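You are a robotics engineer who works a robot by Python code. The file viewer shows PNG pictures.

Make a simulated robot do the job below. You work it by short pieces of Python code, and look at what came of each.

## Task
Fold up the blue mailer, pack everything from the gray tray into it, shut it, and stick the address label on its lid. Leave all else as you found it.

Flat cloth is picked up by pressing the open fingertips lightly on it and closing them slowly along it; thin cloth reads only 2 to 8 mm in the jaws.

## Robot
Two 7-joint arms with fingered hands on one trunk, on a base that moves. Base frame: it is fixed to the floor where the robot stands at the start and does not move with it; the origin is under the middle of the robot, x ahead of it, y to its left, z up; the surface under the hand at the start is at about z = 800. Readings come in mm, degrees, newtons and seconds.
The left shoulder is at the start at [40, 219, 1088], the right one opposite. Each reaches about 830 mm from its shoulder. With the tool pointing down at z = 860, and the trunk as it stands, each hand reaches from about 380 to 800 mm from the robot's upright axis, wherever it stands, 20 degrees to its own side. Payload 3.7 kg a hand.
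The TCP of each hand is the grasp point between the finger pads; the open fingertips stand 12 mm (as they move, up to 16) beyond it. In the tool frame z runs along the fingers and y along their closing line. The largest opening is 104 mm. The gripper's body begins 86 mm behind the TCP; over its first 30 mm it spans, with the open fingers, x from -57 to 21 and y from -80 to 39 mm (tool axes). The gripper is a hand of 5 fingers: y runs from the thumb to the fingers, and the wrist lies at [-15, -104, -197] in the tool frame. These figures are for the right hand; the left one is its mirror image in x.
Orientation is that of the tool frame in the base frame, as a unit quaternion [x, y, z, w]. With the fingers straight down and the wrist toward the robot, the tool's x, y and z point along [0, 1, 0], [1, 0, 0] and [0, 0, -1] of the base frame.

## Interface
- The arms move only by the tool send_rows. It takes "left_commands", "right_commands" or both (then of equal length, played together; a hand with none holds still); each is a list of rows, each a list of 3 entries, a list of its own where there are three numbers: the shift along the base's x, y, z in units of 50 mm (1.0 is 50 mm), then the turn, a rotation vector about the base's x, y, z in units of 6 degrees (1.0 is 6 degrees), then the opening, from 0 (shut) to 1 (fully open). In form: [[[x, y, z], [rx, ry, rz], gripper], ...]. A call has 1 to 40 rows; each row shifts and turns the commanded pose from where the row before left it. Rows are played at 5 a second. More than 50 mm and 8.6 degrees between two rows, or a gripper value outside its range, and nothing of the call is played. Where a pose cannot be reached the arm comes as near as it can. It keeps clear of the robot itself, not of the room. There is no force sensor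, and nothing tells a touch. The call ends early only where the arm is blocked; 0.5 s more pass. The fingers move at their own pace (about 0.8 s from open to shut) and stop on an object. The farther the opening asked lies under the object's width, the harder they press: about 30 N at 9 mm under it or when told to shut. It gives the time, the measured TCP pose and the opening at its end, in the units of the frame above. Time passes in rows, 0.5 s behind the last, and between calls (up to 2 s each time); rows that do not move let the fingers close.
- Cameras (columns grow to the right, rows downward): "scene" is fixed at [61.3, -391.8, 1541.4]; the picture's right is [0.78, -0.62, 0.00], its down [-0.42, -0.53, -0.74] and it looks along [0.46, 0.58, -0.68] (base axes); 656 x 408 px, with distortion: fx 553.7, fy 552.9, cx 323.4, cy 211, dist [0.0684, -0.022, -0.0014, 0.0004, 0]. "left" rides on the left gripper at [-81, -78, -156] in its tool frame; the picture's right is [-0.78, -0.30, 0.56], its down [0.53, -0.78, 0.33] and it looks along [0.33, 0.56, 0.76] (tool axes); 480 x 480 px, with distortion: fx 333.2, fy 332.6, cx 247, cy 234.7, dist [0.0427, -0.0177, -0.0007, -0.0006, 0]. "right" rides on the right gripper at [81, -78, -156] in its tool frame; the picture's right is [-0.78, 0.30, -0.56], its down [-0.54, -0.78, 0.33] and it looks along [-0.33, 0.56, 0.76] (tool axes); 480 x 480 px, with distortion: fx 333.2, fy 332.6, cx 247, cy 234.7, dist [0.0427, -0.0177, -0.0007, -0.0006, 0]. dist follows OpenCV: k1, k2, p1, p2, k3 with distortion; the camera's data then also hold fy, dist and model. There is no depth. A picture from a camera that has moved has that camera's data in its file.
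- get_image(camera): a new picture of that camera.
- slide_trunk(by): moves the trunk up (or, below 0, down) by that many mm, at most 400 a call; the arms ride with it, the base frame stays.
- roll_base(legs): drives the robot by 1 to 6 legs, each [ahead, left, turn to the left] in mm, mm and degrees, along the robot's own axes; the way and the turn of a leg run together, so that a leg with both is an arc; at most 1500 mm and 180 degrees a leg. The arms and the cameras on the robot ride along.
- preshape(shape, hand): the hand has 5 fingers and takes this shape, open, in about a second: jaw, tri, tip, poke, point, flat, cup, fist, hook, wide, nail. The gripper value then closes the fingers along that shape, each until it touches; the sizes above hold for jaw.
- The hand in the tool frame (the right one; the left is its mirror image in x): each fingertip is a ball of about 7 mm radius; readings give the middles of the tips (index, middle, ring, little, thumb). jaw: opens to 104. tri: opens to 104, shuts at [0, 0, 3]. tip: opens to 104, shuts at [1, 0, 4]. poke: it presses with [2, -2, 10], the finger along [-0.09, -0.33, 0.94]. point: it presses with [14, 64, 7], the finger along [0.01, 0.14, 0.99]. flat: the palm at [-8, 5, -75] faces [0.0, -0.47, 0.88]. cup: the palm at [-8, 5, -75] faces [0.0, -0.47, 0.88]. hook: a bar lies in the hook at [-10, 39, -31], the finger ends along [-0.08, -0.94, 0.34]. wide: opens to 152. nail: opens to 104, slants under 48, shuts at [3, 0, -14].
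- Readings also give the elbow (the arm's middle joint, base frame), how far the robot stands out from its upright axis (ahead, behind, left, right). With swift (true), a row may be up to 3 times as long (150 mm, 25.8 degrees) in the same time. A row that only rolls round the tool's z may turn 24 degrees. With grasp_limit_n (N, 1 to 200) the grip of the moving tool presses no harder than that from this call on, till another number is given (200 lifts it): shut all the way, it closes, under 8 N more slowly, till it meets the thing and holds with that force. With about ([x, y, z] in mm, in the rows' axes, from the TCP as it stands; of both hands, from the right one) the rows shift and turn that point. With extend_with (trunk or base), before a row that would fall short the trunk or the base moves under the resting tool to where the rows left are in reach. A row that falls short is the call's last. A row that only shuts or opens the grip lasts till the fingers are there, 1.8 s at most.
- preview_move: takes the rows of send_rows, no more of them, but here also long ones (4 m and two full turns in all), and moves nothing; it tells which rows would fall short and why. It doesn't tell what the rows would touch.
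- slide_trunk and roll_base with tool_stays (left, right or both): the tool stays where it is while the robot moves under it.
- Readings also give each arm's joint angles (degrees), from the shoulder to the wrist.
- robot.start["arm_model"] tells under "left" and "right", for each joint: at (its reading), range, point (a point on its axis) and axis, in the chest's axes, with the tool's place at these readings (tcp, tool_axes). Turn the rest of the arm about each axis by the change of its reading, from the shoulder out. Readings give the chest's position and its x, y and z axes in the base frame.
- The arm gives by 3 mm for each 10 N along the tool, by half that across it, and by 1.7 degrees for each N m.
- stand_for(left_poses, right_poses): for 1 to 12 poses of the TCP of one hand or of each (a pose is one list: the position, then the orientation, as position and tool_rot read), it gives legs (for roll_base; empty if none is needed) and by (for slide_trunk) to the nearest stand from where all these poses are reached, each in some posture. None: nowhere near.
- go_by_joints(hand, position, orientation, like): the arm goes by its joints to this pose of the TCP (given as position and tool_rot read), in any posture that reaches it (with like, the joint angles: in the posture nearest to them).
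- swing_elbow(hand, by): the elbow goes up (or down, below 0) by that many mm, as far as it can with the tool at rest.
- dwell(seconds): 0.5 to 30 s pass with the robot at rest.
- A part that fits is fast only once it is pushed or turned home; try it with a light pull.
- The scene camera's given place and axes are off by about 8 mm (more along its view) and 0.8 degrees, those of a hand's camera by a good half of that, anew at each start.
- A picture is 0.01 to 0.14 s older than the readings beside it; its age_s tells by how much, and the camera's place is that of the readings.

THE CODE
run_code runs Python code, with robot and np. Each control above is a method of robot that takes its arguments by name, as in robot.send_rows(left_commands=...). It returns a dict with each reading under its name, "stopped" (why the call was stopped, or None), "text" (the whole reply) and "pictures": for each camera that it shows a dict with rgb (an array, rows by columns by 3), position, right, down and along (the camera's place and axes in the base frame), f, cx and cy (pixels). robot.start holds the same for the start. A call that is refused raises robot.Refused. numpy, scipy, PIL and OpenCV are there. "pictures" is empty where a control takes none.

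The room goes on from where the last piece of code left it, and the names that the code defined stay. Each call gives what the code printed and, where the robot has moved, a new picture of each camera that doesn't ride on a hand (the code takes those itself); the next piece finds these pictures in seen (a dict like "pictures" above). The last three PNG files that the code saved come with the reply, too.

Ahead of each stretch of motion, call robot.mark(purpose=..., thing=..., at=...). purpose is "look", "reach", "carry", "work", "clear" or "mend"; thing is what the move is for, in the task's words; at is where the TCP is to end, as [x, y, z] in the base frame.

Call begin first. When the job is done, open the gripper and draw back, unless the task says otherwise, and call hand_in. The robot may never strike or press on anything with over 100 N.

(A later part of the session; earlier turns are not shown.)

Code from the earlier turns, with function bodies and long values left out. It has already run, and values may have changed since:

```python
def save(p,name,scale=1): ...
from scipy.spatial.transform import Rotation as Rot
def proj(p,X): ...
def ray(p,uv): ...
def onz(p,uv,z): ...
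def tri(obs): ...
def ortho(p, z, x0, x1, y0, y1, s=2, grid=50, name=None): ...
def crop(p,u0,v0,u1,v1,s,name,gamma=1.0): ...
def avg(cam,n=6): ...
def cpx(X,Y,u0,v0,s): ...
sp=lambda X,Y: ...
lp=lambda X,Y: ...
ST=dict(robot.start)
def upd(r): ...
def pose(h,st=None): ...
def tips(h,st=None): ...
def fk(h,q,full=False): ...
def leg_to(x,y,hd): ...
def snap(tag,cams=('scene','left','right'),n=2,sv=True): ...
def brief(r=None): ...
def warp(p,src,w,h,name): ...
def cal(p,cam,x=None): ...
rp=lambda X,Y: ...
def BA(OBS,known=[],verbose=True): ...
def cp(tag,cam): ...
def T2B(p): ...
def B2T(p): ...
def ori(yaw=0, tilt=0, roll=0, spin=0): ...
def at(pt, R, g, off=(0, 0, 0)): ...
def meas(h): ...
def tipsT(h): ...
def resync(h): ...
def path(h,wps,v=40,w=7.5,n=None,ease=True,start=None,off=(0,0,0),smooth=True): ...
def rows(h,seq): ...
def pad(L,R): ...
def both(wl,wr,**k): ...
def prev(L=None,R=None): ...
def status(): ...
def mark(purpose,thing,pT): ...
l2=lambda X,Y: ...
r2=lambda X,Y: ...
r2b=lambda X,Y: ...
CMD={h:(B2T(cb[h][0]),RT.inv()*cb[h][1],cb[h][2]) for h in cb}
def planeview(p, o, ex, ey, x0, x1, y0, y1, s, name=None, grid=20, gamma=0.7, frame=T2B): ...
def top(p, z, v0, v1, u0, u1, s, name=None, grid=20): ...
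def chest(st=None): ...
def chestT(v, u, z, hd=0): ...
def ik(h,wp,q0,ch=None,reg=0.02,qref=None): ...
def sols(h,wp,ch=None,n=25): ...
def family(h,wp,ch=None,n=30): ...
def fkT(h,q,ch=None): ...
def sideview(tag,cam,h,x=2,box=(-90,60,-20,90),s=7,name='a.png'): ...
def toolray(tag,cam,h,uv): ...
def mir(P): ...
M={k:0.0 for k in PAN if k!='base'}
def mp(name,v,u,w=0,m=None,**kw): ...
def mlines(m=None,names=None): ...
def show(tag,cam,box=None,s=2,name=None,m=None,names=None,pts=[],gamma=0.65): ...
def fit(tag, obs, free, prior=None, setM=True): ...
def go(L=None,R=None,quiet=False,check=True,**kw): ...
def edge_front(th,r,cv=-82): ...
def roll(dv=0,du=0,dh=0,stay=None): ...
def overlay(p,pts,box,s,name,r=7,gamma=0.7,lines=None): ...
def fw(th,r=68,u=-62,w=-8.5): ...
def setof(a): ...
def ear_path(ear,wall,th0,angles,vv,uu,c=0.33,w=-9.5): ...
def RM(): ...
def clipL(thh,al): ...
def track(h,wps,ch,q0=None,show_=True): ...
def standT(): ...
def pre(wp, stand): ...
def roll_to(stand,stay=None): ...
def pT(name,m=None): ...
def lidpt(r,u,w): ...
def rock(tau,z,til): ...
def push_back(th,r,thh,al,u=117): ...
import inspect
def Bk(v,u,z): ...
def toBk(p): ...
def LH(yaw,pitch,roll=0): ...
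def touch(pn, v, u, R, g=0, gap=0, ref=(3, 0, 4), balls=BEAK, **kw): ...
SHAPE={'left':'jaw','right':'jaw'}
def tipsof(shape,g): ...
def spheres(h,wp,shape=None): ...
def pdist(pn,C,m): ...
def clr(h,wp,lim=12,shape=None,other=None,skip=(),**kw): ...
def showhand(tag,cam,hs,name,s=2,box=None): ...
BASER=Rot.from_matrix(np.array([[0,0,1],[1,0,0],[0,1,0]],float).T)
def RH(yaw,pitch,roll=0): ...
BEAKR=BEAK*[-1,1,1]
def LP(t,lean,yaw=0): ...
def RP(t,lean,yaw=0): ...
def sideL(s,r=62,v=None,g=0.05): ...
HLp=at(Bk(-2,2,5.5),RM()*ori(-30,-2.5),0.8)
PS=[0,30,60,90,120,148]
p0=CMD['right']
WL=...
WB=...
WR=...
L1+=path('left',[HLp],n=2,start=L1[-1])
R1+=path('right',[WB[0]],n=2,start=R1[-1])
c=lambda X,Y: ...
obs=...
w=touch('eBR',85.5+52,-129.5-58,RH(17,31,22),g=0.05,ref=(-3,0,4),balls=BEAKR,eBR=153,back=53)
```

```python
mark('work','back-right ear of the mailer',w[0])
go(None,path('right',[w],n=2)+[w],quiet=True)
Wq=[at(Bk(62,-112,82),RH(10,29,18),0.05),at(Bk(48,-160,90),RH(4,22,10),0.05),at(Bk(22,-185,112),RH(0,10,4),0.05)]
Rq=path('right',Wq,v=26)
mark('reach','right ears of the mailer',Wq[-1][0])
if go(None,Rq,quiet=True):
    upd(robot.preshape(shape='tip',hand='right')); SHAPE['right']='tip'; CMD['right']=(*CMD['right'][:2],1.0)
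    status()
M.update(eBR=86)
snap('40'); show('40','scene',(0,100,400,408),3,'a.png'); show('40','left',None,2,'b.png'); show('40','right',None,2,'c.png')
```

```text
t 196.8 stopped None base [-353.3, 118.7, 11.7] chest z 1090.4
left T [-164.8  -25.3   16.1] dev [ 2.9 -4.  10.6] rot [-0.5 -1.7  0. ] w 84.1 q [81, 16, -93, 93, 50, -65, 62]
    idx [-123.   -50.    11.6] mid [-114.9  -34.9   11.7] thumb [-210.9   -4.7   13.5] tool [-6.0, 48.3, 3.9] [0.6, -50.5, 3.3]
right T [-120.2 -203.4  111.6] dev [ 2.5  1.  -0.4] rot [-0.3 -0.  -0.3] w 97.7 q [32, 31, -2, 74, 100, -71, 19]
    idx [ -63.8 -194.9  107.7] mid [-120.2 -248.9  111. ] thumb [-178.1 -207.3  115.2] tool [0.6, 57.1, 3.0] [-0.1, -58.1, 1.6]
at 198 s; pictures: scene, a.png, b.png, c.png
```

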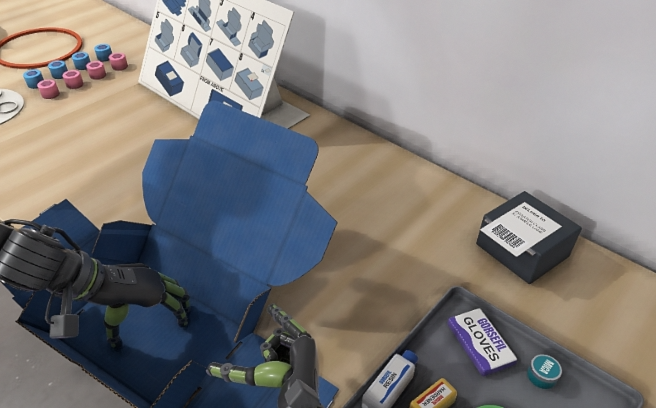

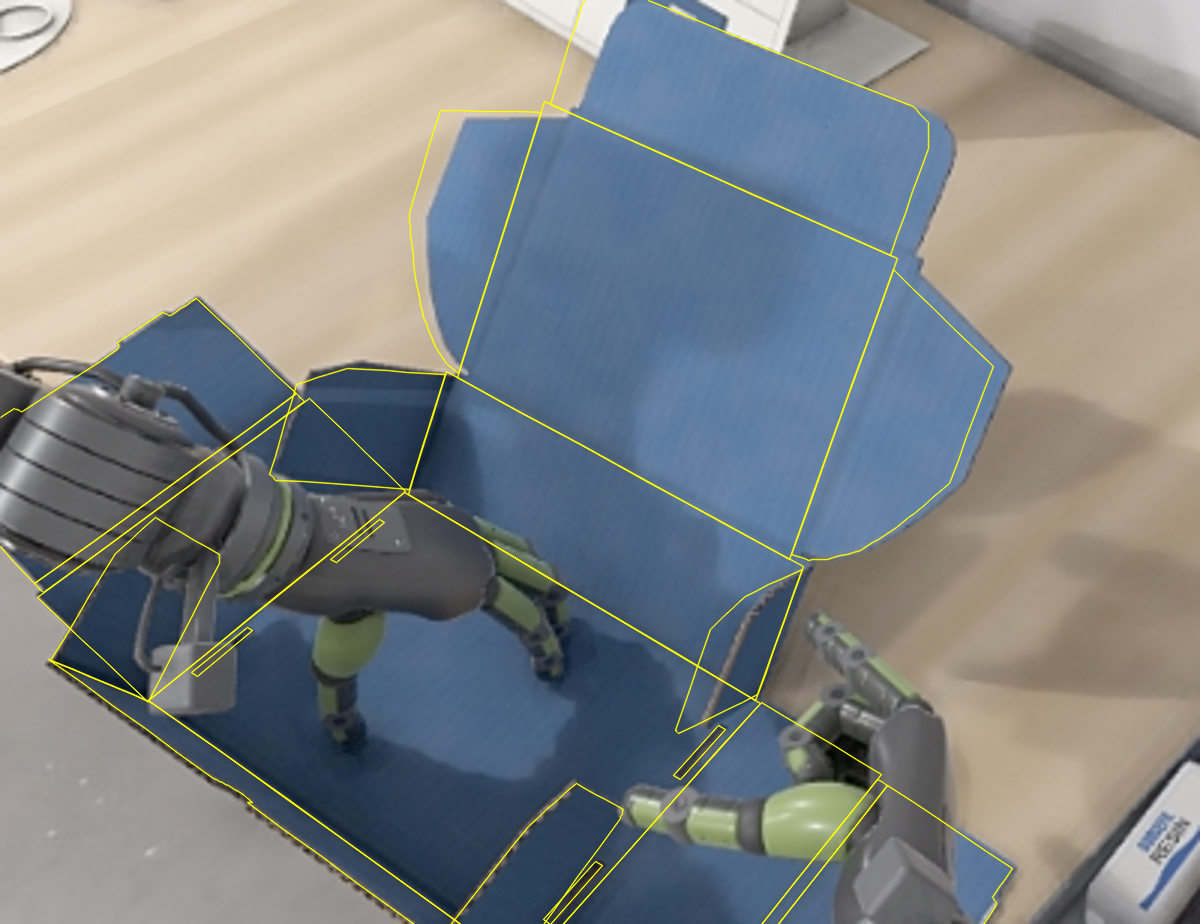

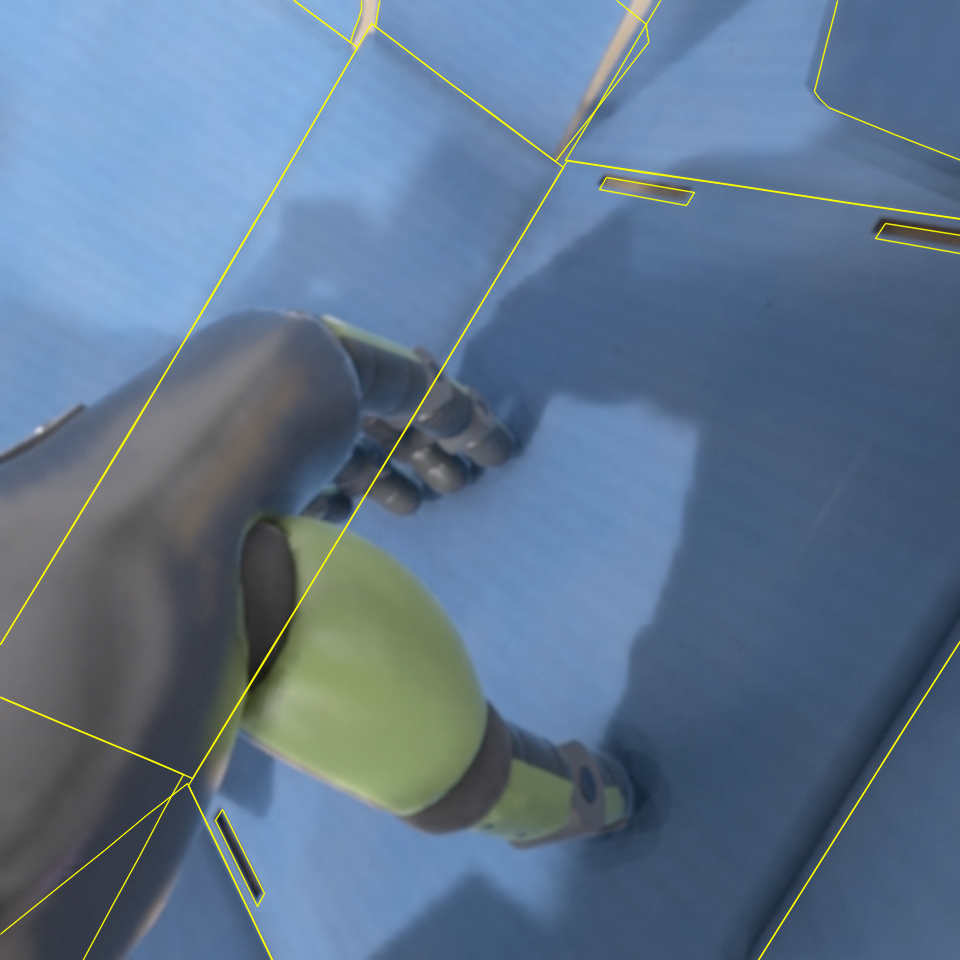

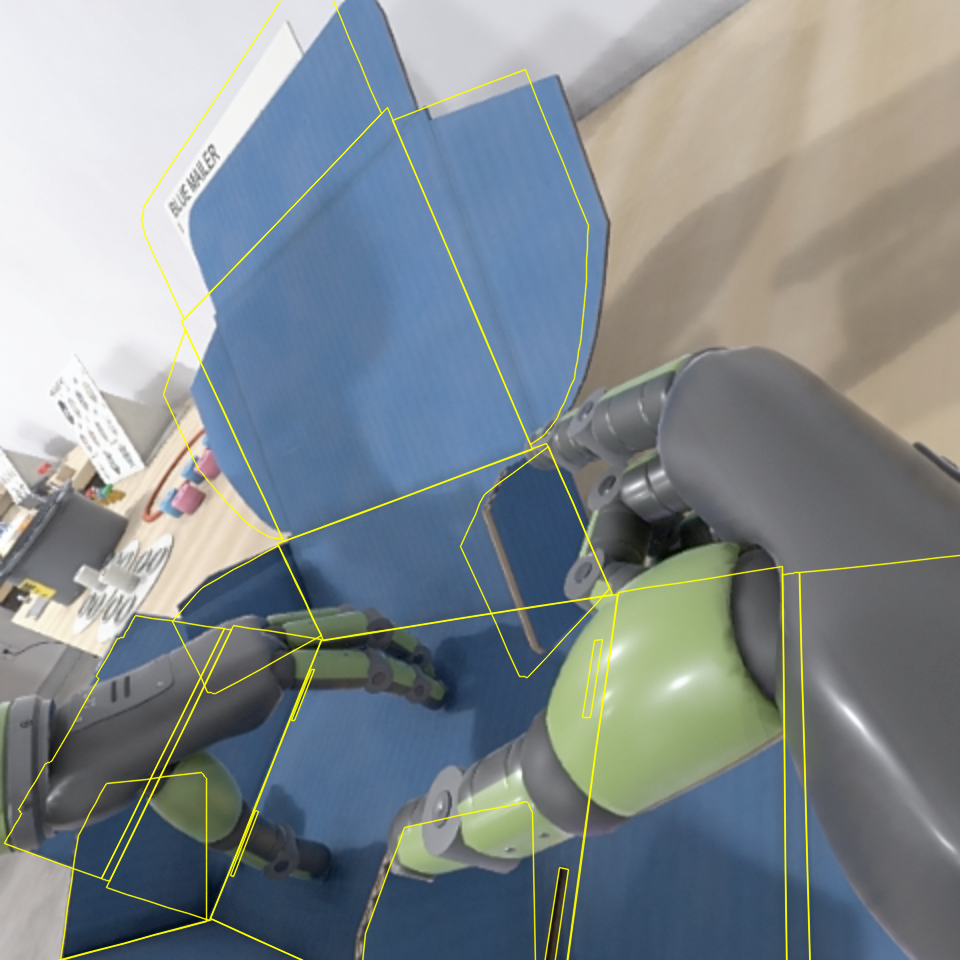

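```python
c=lambda X,Y:cpx(X,Y,0,100,3)
obs=[('scene','flR',301.5,-190,c(1012,369)),('scene','flL',301.5,190,c(465,119)),('right','flR',301.5,-190,lp(558,76)),('right','flR',238.5,-190,lp(608,222)),('right','eBR',146,-210,lp(486,508)),('right','eBR',92,-210,lp(540,650)),
('right','back',163.5,129.5,lp(290,543)),('scene','eBL',146,210,c(312,372)),('scene','iR',79.6,-293,c(1011,868)),('scene','eFR',-146,-210,c(576,784)),('scene','eFR',-92,-210,c(624,808)),('scene','front',-163.5,129.5,c(50,661)),('scene','base',85.5,-131,c(759,701)),('scene','back',163.5,-129.5,c(813,566))]
fit('40',obs,['back','lid','eBR','eBL','front','eFR','dv','du','yaw'])
for nm,vv in(('eBR',1),('eFR',-1)):
    print(nm,'tip',np.round(toBk(mp(nm,146*vv,-210)),1),'corner',np.round(toBk(mp(nm,158.3*vv,-185.5)),1))
show('40','scene',(150,240,350,408),6,'a.png'); showhand('40','scene',['right'],'b.png',6,(150,240,350,408)); showhand('40','right',['right'],'c.png')
```

```text
{'back': 46.4, 'lid': 0.2, 'eBR': 77.8, 'eBL': 68.0, 'front': 68.1, 'eFR': 87.5, 'dv': -166.0, 'du': -24.9, 'yaw': 6.7} res [0.5 0.4 0.4 0.9 1.4 1.3 1.9 0.3 1.4 0.2 0.7 0.1 0.5 0.2]
eBR tip [  70.3 -146.5   99.1] corner [  96.1 -141.3   91.5]
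eFR tip [ -33.4 -133.    87.1] corner [ -60.7 -131.9   89.4]
at 198 s; pictures: a.png, b.png, c.png
```

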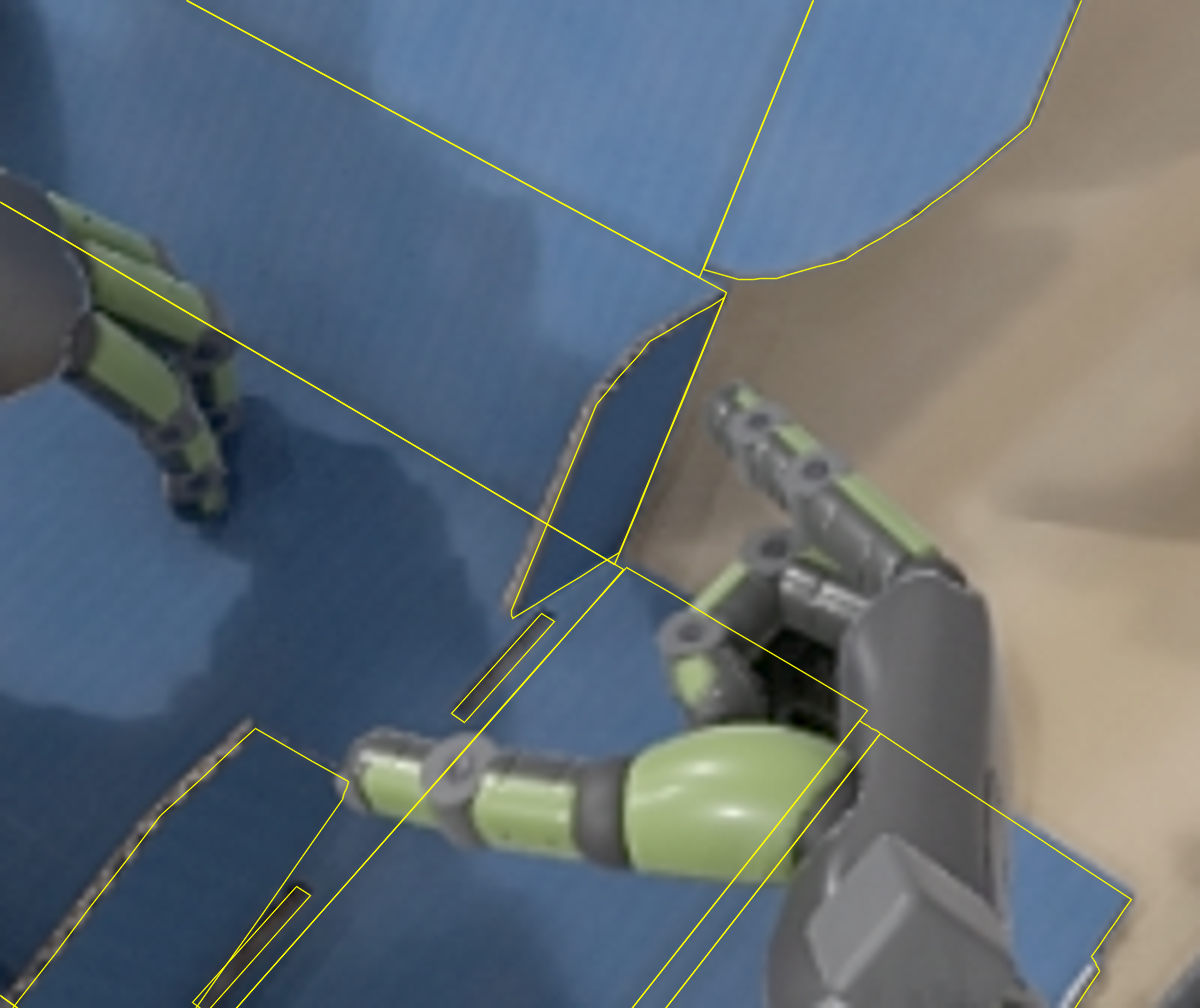

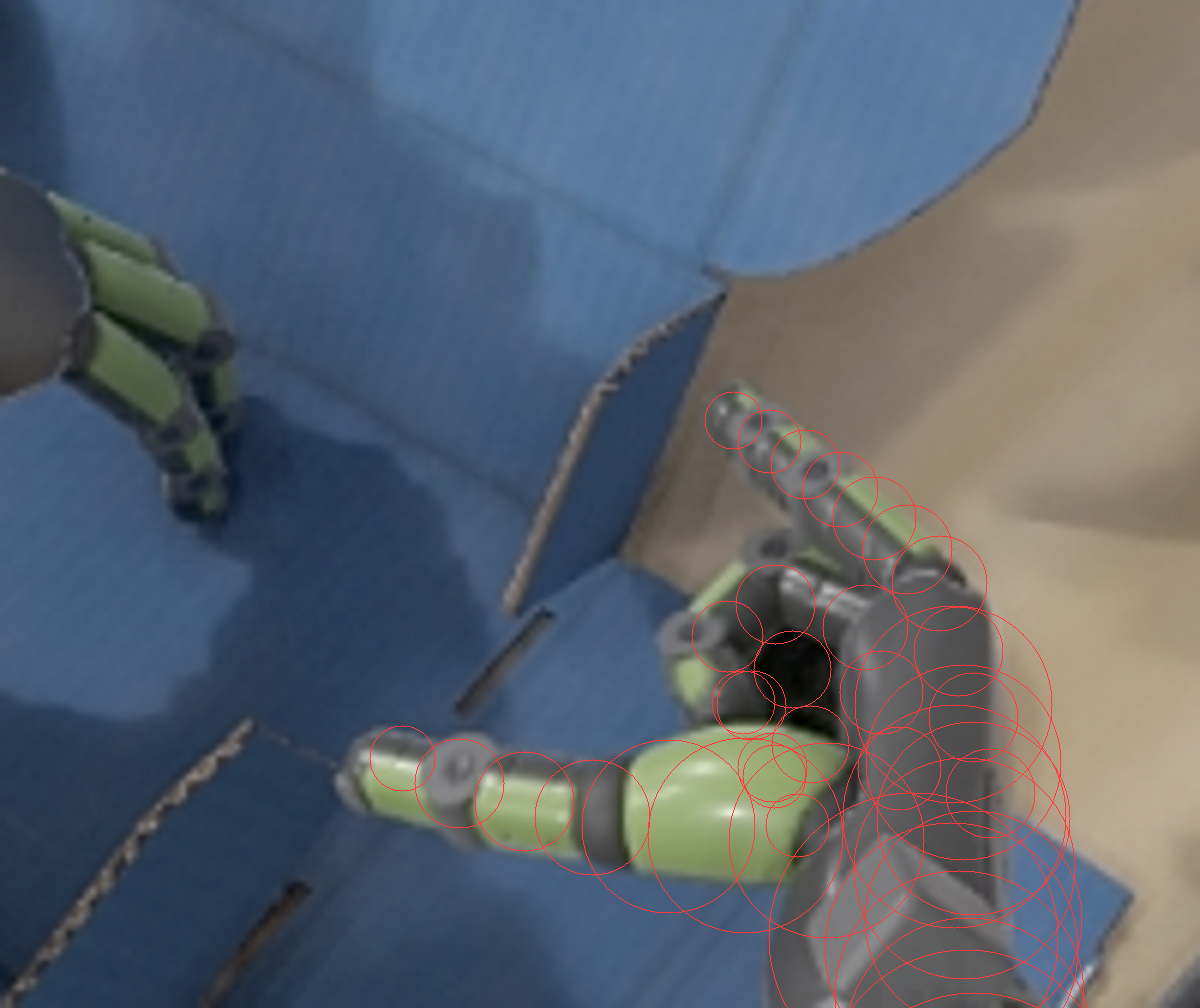

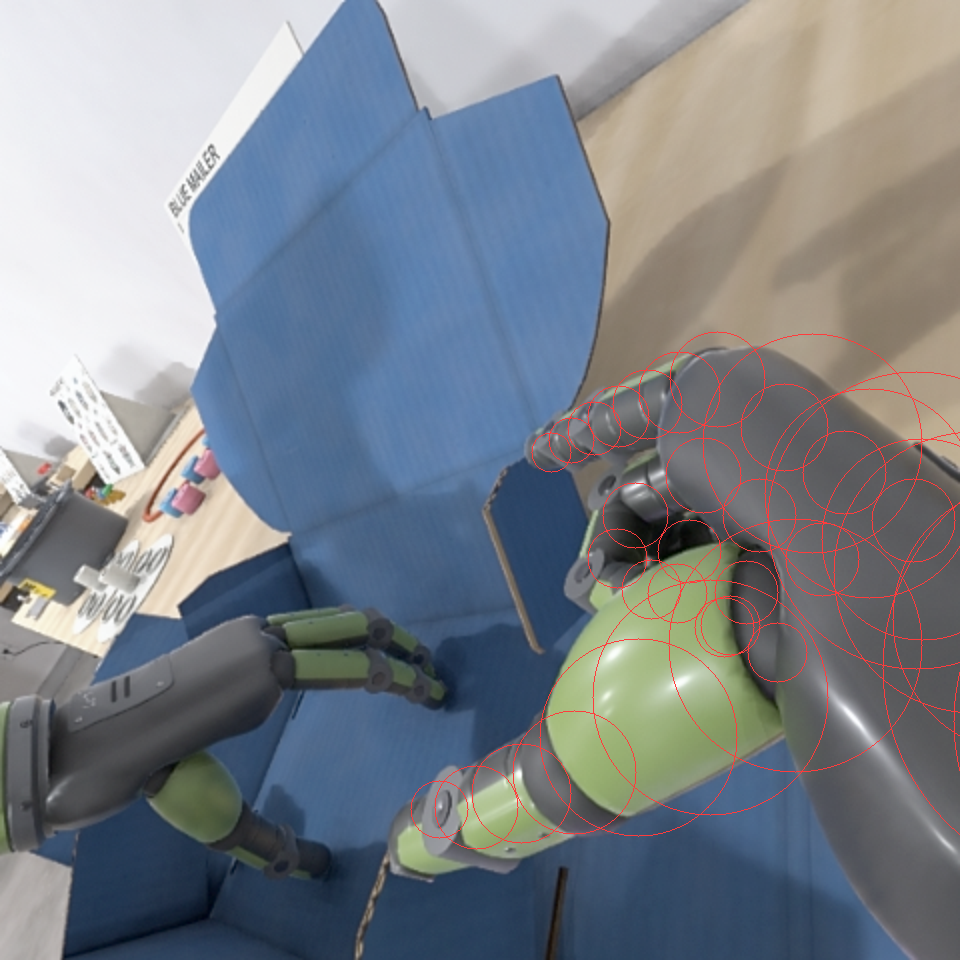

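```python
def earpt(nm,th,ps,d,off):
    sg=1 if nm[1]=='B' else -1; su=1 if nm[2]=='L' else -1
    r=60.5+0.449*d+0.894*off; s=80.5-0.894*d+0.449*off
    return mp(nm,sg*(85.5+r),su*(129.5+s),0,**{nm:ps,('back' if sg>0 else 'front'):th})
def twobar(thb,thf,psb,psf,db=14,df=14,pre_b=1.5,pre_f=1.5,pitch=4,zc=-6):
    A=earpt('eBR',thb,psb,db,8-pre_b); B=earpt('eFR',thf,psf,df,8.8-pre_f)
    d=np.linalg.norm(A-B); g=np.clip((d-28)/90,0,1); y=(A-B)/d
    z0=RM().apply([0,np.cos(np.radians(pitch)),-np.sin(np.radians(pitch))]); z=z0-y*(z0@y); z/=np.linalg.norm(z)
    R=Rot.from_matrix(np.stack([np.cross(y,z),y,z],1))
    return at(A,R,g,(0.5,11+45*g,zc)),d
M.update(eBR=79)
for thb,thf,psb,psf in[(46.4,68,79,87.5),(52,68,80,87.5),(56,68,81,87.5),(60,70,82,87.5),(70,77,85,88),(80,84,87,89),(89,91,89,89)]:
    w,d=twobar(thb,thf,psb,psf); print(thb,thf,round(d,1),round(w[2],2),np.round(toBk(w[0]),1),np.round((RM().inv()*w[1]*BASER.inv()).as_euler('zxy',degrees=True),1),clr('right',w,back=thb,front=thf,eBR=psb,eFR=psf))
ml=(*meas('left'),0.8)
print(clr('left',ml,lim=30,back=90,front=91,eBR=89,other=w))
```

```text
46.4 68 132.7 1.0 [  29.9 -132.7   98.2] [-4.5 -4.  -2.3] eFR:th5 3, eBR:idx5 -0
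52 68 122.6 1.0 [  19.9 -131.7   97.8] [-4.3 -4.  -2.3] eFR:th5 1, eBR:idx5 -0
56 68 115.4 0.97 [  14.  -130.9   97.2] [-4.  -4.  -2.1] eFR:th5 1, eBR:idx5 0
60 70 105.0 0.86 [  12.1 -130.2   95.8] [-3.7 -4.  -2.3] eFR:th5 1, eBR:idx5 0
70 77 76.8 0.54 [   9.  -128.    90.2] [-2.8 -4.  -3.5] eFR:th5 1, eBR:idx5 1
80 84 50.9 0.25 [   6.4 -126.2   82.4] [-2.8 -4.  -3.7] eFR:th5 1, eBR:idx5 1
89 91 28.9 0.01 [   4.5 -124.8   73.2] [ 0.  -4.  -3.5] eFR:th5 1, eBR:idx5 1, TRAY:body 9
base:mid6 2, back:lit6 14, lid:lit2 20, BENCH:mid6 4
at 198 s; pictures: none, as the robot has not moved
```

```python
resync('right')
W=[twobar(46.4,68,79,87.5,pre_b=-7,pre_f=-10)[0],twobar(46.4,68,79,87.5,pre_b=1.5,pre_f=-6)[0]]
W2=[twobar(52,68,80,87.5,pre_b=2,pre_f=-4)[0],twobar(56,68,81,87.5,pre_b=2,pre_f=0)[0],twobar(60,70,82,87.5,pre_b=2,pre_f=2)[0]]
Ra=path('right',W[:1],v=22)+path('right',W[1:],n=2,start=W[0])
for b in Ra: print(np.round(toBk(b[0])),clr('right',b))
mark('reach','right ears of the mailer',W[1][0])
if go(None,Ra,quiet=True):
    mark('work','front and back walls of the mailer',w[0])
    go(None,path('right',W2,n=5,ease=False))
M.update(back=60,front=70,eBR=82)
snap('41'); show('41','scene',(100,200,350,408),4.8,'a.png'); show('41','right',None,2,'c.png')
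```

```text
[  26. -175.  111.] 
[  28. -158.  110.] eBR:idx6 11
[  31. -141.  108.] eBR:idx6 6
[  32. -133.  108.] eBR:idx5 8
[  31. -133.  104.] eFR:th5 11, eBR:idx5 4
[  30. -133.  101.] eFR:th5 8, eBR:idx5 -0
t 201.6 stopped None base [-353.3, 118.7, 11.7] chest z 1090.4
left T [-165.7  -25.8   14.7] dev [ 2.  -4.4  9.2] rot [-0.6 -1.7 -0.1] w 83.6 q [81, 16, -93, 92, 50, -65, 62]
    idx [-123.9  -50.5   10.2] mid [-116.4  -35.4   10.1] thumb [-211.8   -5.    12. ] tool [-6.0, 48.3, 3.9] [0.6, -50.5, 3.3]
right T [-140.3 -151.4   95.9] dev [-1.5  1.4  0.6] rot [ 0.3 -0.1  0.4] w 49.9 q [22, 23, 2, 82, 102, -63, 14]
    idx [-112.2 -142.8   96.7] mid [-141.  -203.    89.9] thumb [-171.3 -148.4   94.1] tool [-0.1, 28.6, 6.9] [0.0, -30.8, 4.9]
at 202 s; pictures: scene, right.png, a.png, c.png
```

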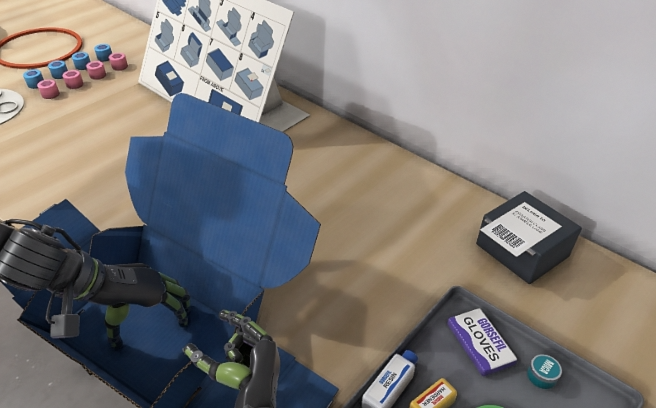

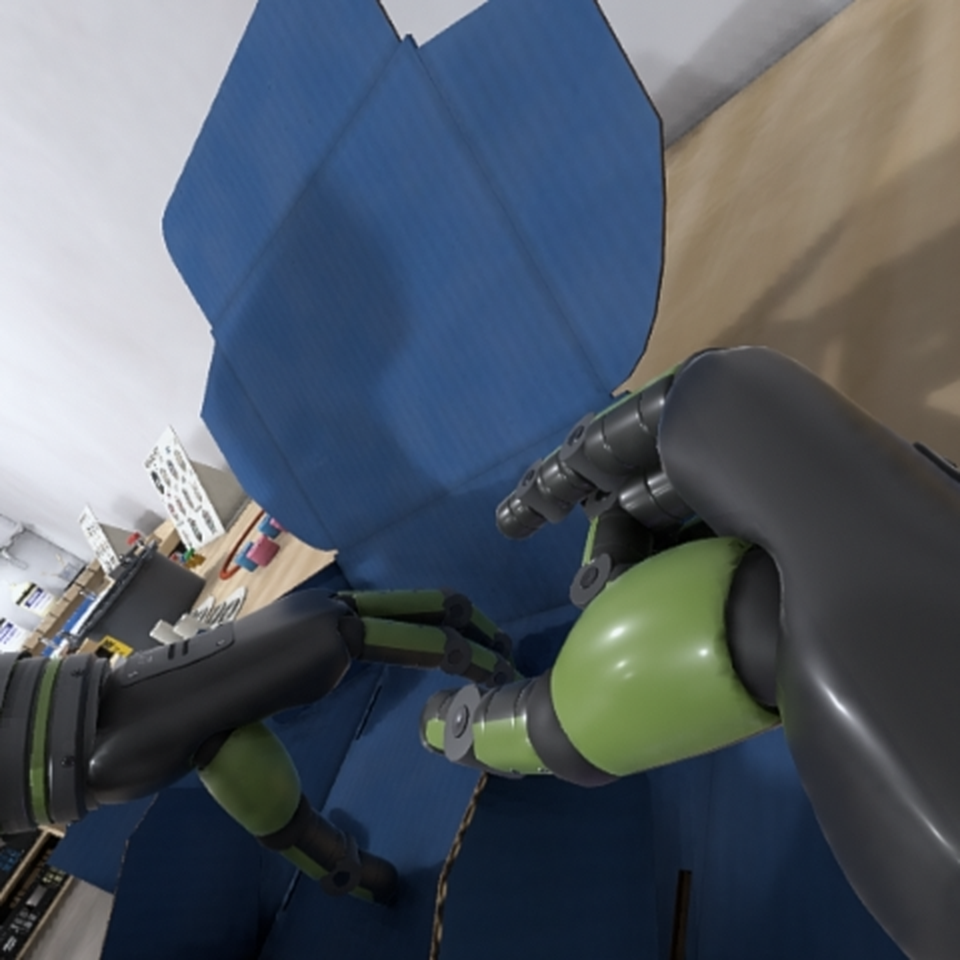

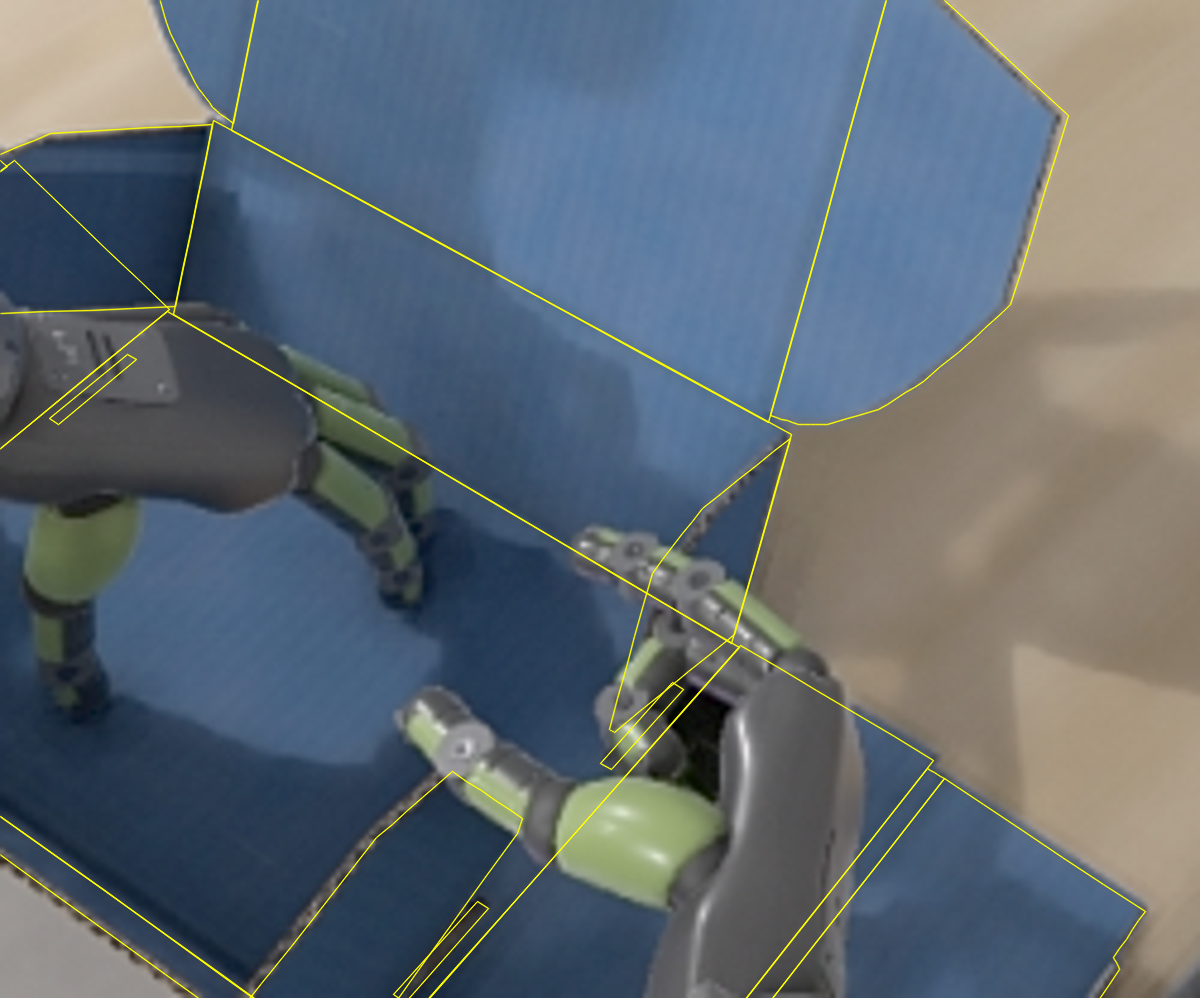

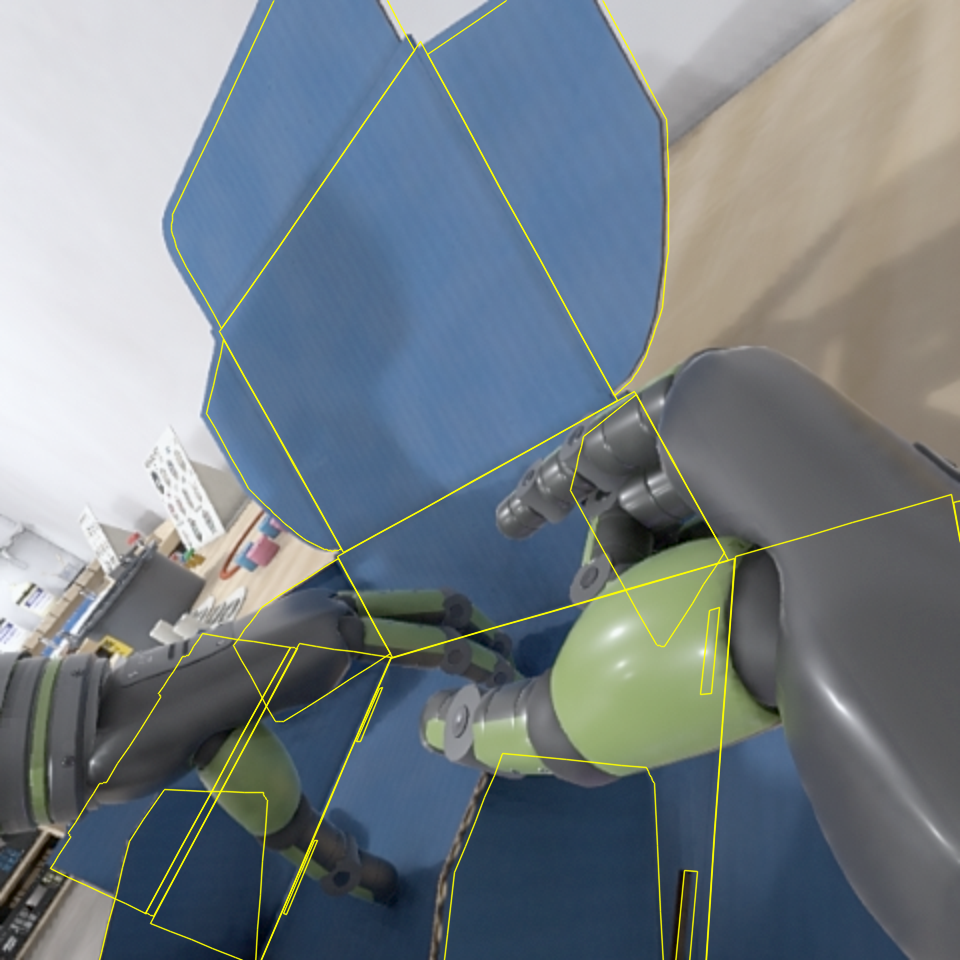

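```python
print(ST['text'])
print([round(a[2],3) for a in Ra],[round(a[2],3) for a in path('right',W2,n=5,ease=False,start=Ra[-1])])
r=robot.get_image(camera='right'); print(r['text'])
```

```text
time_s: 0.0
left_position: [498.8, 317.1, 1087.1]
left_tool_rot: [0.707, 0.707, 0.0, 0.0]
left_gripper_width: 103.3
left_shape: jaw
left_fingertips: [[-4.9, 58.2, 3.1], [10.8, 58.9, 4.3], [27.3, 60.0, -0.3], [43.0, 56.8, -19.1], [0.0, -59.5, 1.8]]
left_joint angles: [77.1, 48.9, -29.1, 101.1, 61.7, -111.9, 29.7]
left_elbow: [253.5, 451.1, 1056.3]
right_position: [468.1, -128.9, 1054.1]
right_tool_rot: [0.707, 0.707, 0.0, 0.0]
right_gripper_width: 103.9
right_shape: jaw
right_fingertips: [[5.6, 57.9, 3.1], [-10.2, 58.7, 3.5], [-27.5, 58.7, -0.2], [-43.7, 57.1, -19.2], [-0.1, -59.1, 2.8]]
right_joint angles: [92.7, 36.6, -59.6, 113.5, -112.5, 107.3, -113.9]
right_elbow: [307.6, -396.5, 1112.1]
trunk travel left (down, up): [-325.0, 146.0]
robot x, y, heading: [1.8, 0.1, -0.1]
stands out: [574.0, 386.0, 531.0, 468.0]
chest position: [2.7, 0.1, 1087.3]
chest axes: [[1.0, 0.0, -0.002], [0.0, 1.0, -0.0007], [0.002, 0.0007, 1.0]]
[1.0, 1.0, 1.0, 1.0, 1.0, 1.0] [1.0, 0.988, 0.957, 0.906, 0.856]
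taken
at 202 s; pictures: none, as the robot has not moved
```

```python
src=inspect.getsource(upd); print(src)
c=lambda X,Y:cpx(X,Y,100,200,4.8)
fit('41',[('scene','flR',301.5,-190,c(1060,117)),('right','flR',238.5,-190,lp(664,262)),('right','flR',301.5,-190,lp(661,120)),('right','back',163.5,129.5,lp(334,553)),('scene','eFR',-158.3,-185.5,c(372,837)),('right','eFR',-158.3,-185.5,lp(441,888)),('scene','back',163.5,-129.5,c(790,436))],['back','lid','front','eFR'])
def digits(g): return np.array([0.3,7+52*g+np.interp(g,[0,0.4,1],[4,2,-2]),-6]),np.array([0,-8-51*g-np.interp(g,[0,0.4,1],[9,6,3]),-6])
def onebar(thb,psb,rl,g=0.33,db=14,pre_b=1.5,pitch=8,yaw=0):
    A=earpt('eBR',thb,psb,db,8-pre_b); return at(A,RH(yaw,pitch,rl),g,digits(g)[0])
w0=onebar(M['back'],82,18,pre_b=-8)
up=(CMD['right'][0]+np.array([6,-2,11]),CMD['right'][1],1.0)
print(np.round(toBk(up[0])),clr('right',up),np.round(toBk(w0[0])),clr('right',w0))
mark('mend','back-right ear of the mailer',w0[0])
Ra=path('right',[up],n=3,ease=False); Ra=[(a[0],a[1],1.0 if i>0 else 0.856) for i,a in enumerate(Ra)]+[up]
Rb=path('right',[w0],n=5,start=up)
go(None,Ra+Rb)
snap('42'); show('42','scene',(100,200,350,408),4.8,'a.png'); show('42','right',None,2,'c.png')
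```

```text
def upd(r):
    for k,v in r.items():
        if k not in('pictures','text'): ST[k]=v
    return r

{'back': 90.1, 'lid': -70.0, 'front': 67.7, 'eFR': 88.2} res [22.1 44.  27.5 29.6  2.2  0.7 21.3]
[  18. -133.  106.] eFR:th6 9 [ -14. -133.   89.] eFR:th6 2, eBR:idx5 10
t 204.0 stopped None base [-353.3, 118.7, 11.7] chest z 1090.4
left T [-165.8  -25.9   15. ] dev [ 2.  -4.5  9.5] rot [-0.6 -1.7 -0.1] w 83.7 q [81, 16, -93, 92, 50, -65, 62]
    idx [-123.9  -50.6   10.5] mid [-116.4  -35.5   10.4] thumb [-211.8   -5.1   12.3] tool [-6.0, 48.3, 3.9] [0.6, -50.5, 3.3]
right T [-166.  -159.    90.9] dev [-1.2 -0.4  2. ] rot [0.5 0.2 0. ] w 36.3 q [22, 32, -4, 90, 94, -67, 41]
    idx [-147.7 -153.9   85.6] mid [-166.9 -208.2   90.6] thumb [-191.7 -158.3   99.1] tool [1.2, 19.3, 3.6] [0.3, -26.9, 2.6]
at 204 s; pictures: scene, right.png, a.png, c.png
```

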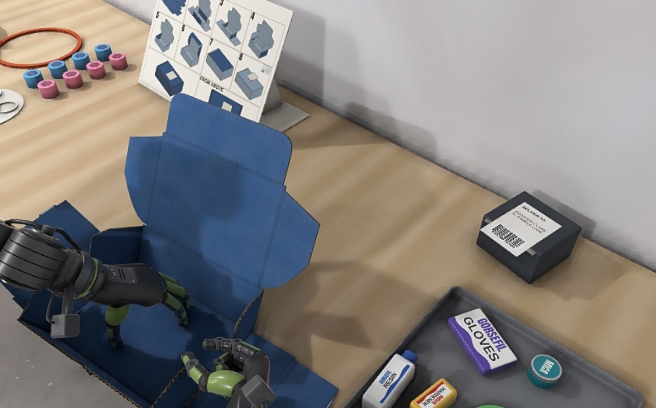

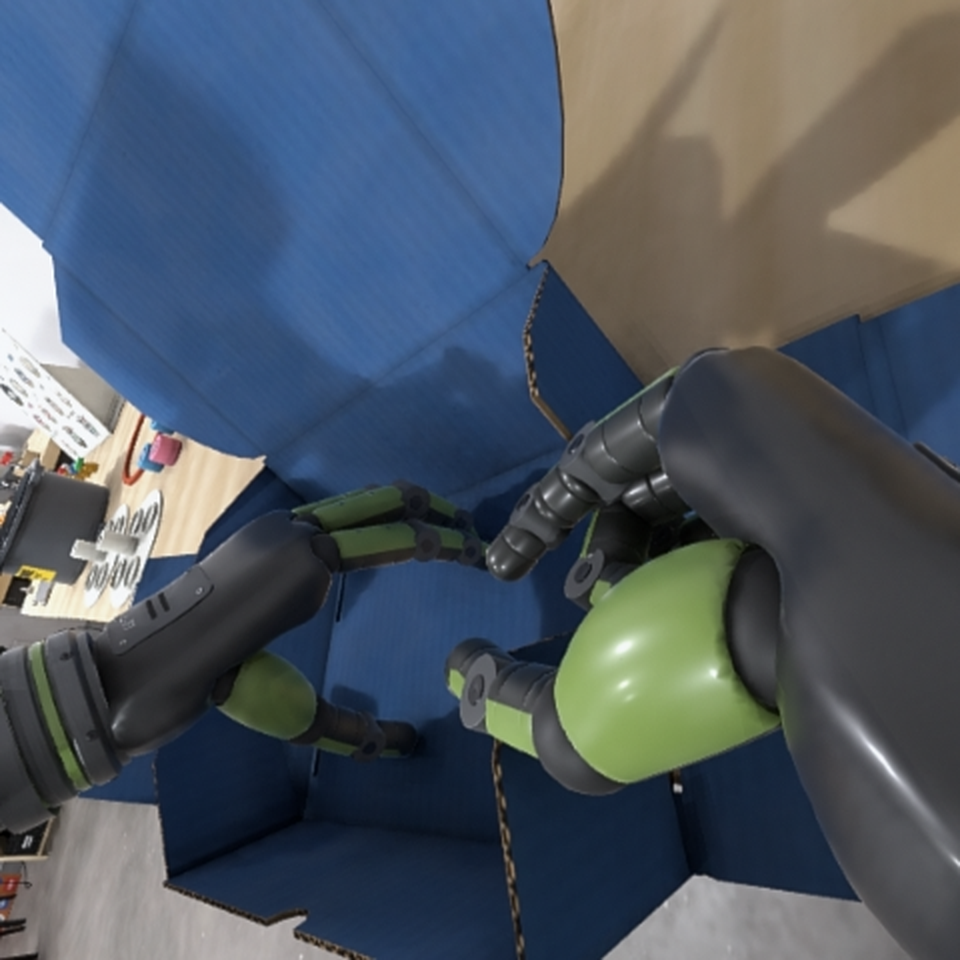

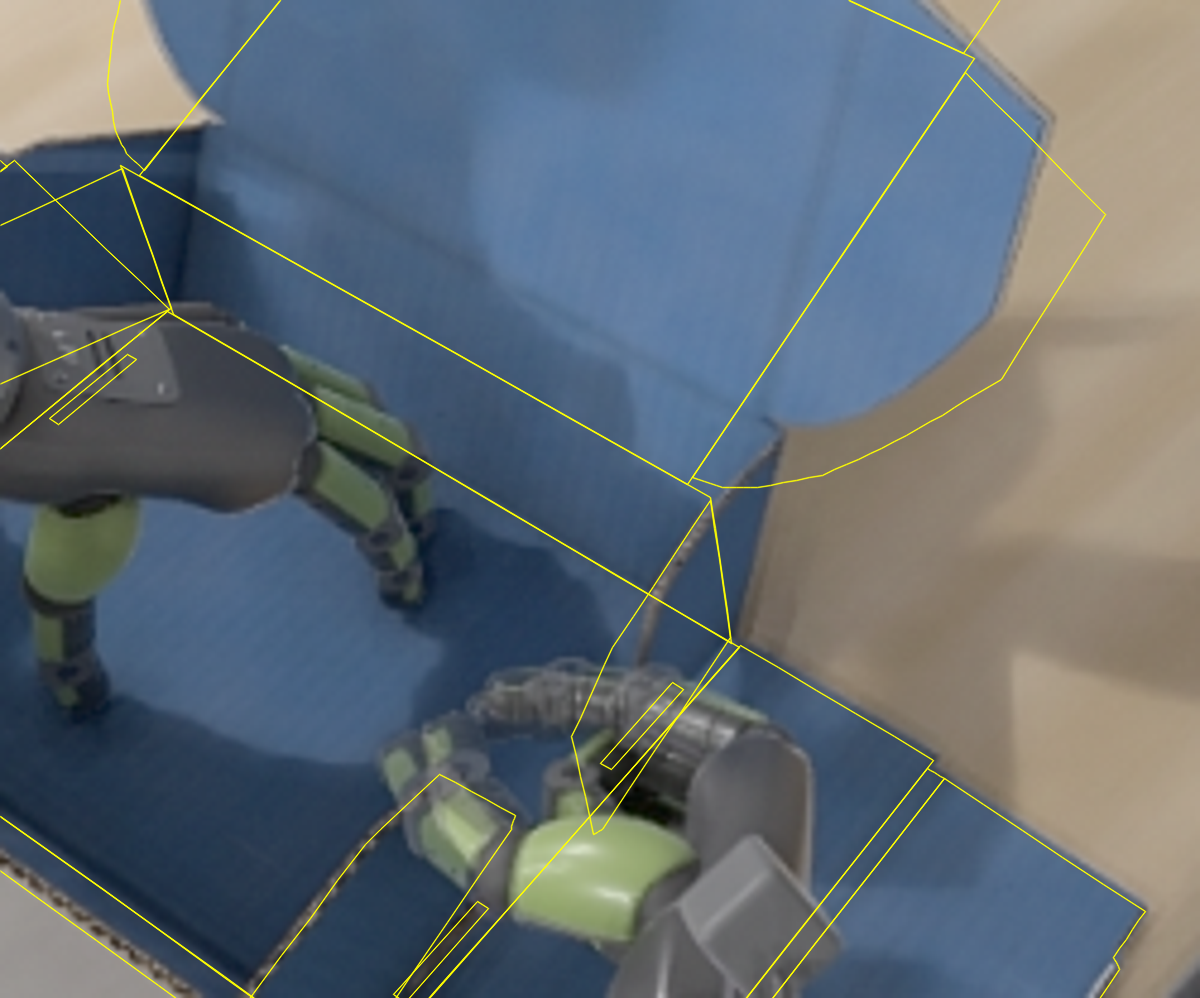

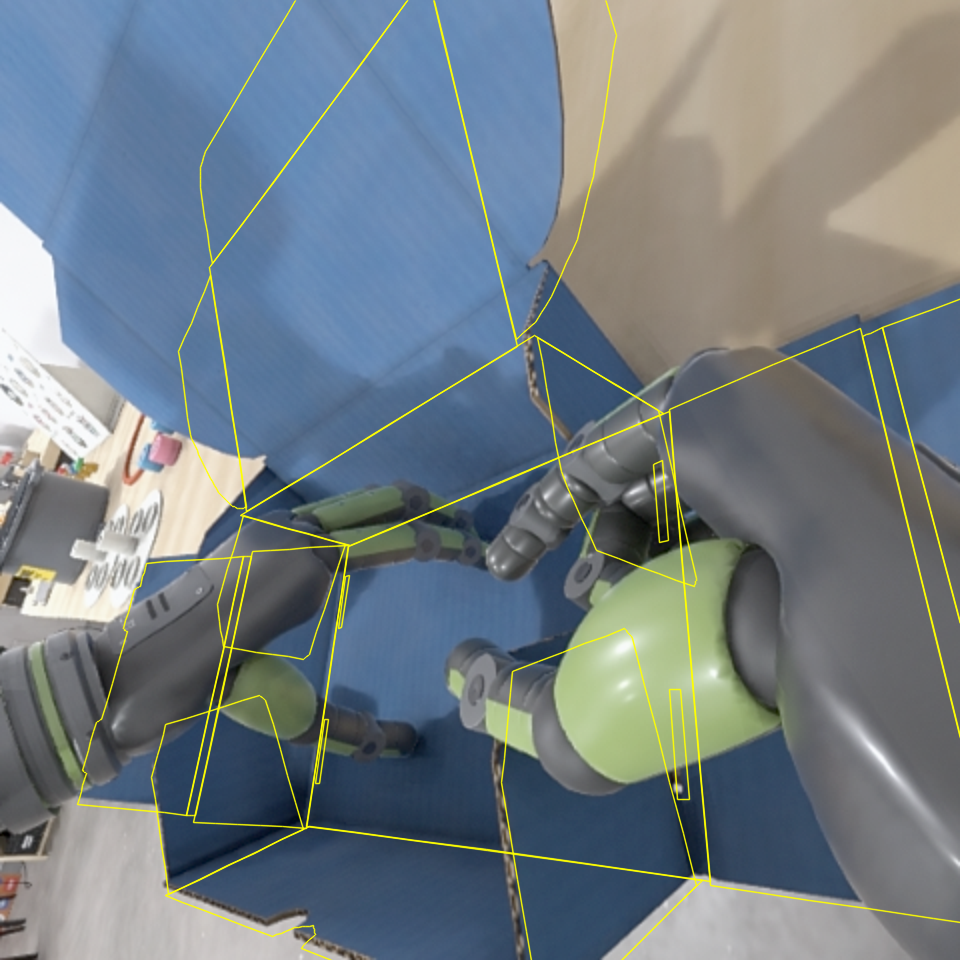

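```python
M.update(back=62,lid=0)
snap('43')
fit('43',[('right','back',163.5,129.5,lp(264,458)),('right','back',163.5,-129.5,lp(546,262)),('right','eBR',146,-210,lp(533,397)),('scene','flR',301.5,-190,c(1050,120)),('scene','back',163.5,-129.5,c(783,432)),('right','front',-163.5,129.5,lp(166,884)),('scene','eFR',-158.3,-185.5,c(372,837))],['back','lid','front','eBR'])
def fingers(h):
    r=robot.preview_move(**{h+'_commands':[[[0,0,0],[0,0,0],float(CMD[h][2])]]}); l=[x for x in r['text'].split('\n') if 'fingertips' in x][0]
    P=np.array(eval(l.split('):')[1])); p,R=pose(h); t=R.inv().apply(P-p); print(np.round(t[[0,4]],1).tolist()); return t
fingers('right')
show('43','scene',(100,200,350,408),4.8,'a.png'); show('43','right',None,2,'c.png')
```

```text
{'back': 60.3, 'lid': 3.8, 'front': 70.6, 'eBR': 79.6} res [3.7 4.6 0.1 0.4 1.4 1.3 1.1]
[[0.5, 18.4, 3.4], [-0.7, -20.8, 3.2]]
at 204 s; pictures: scene, right.png, a.png, c.png
```

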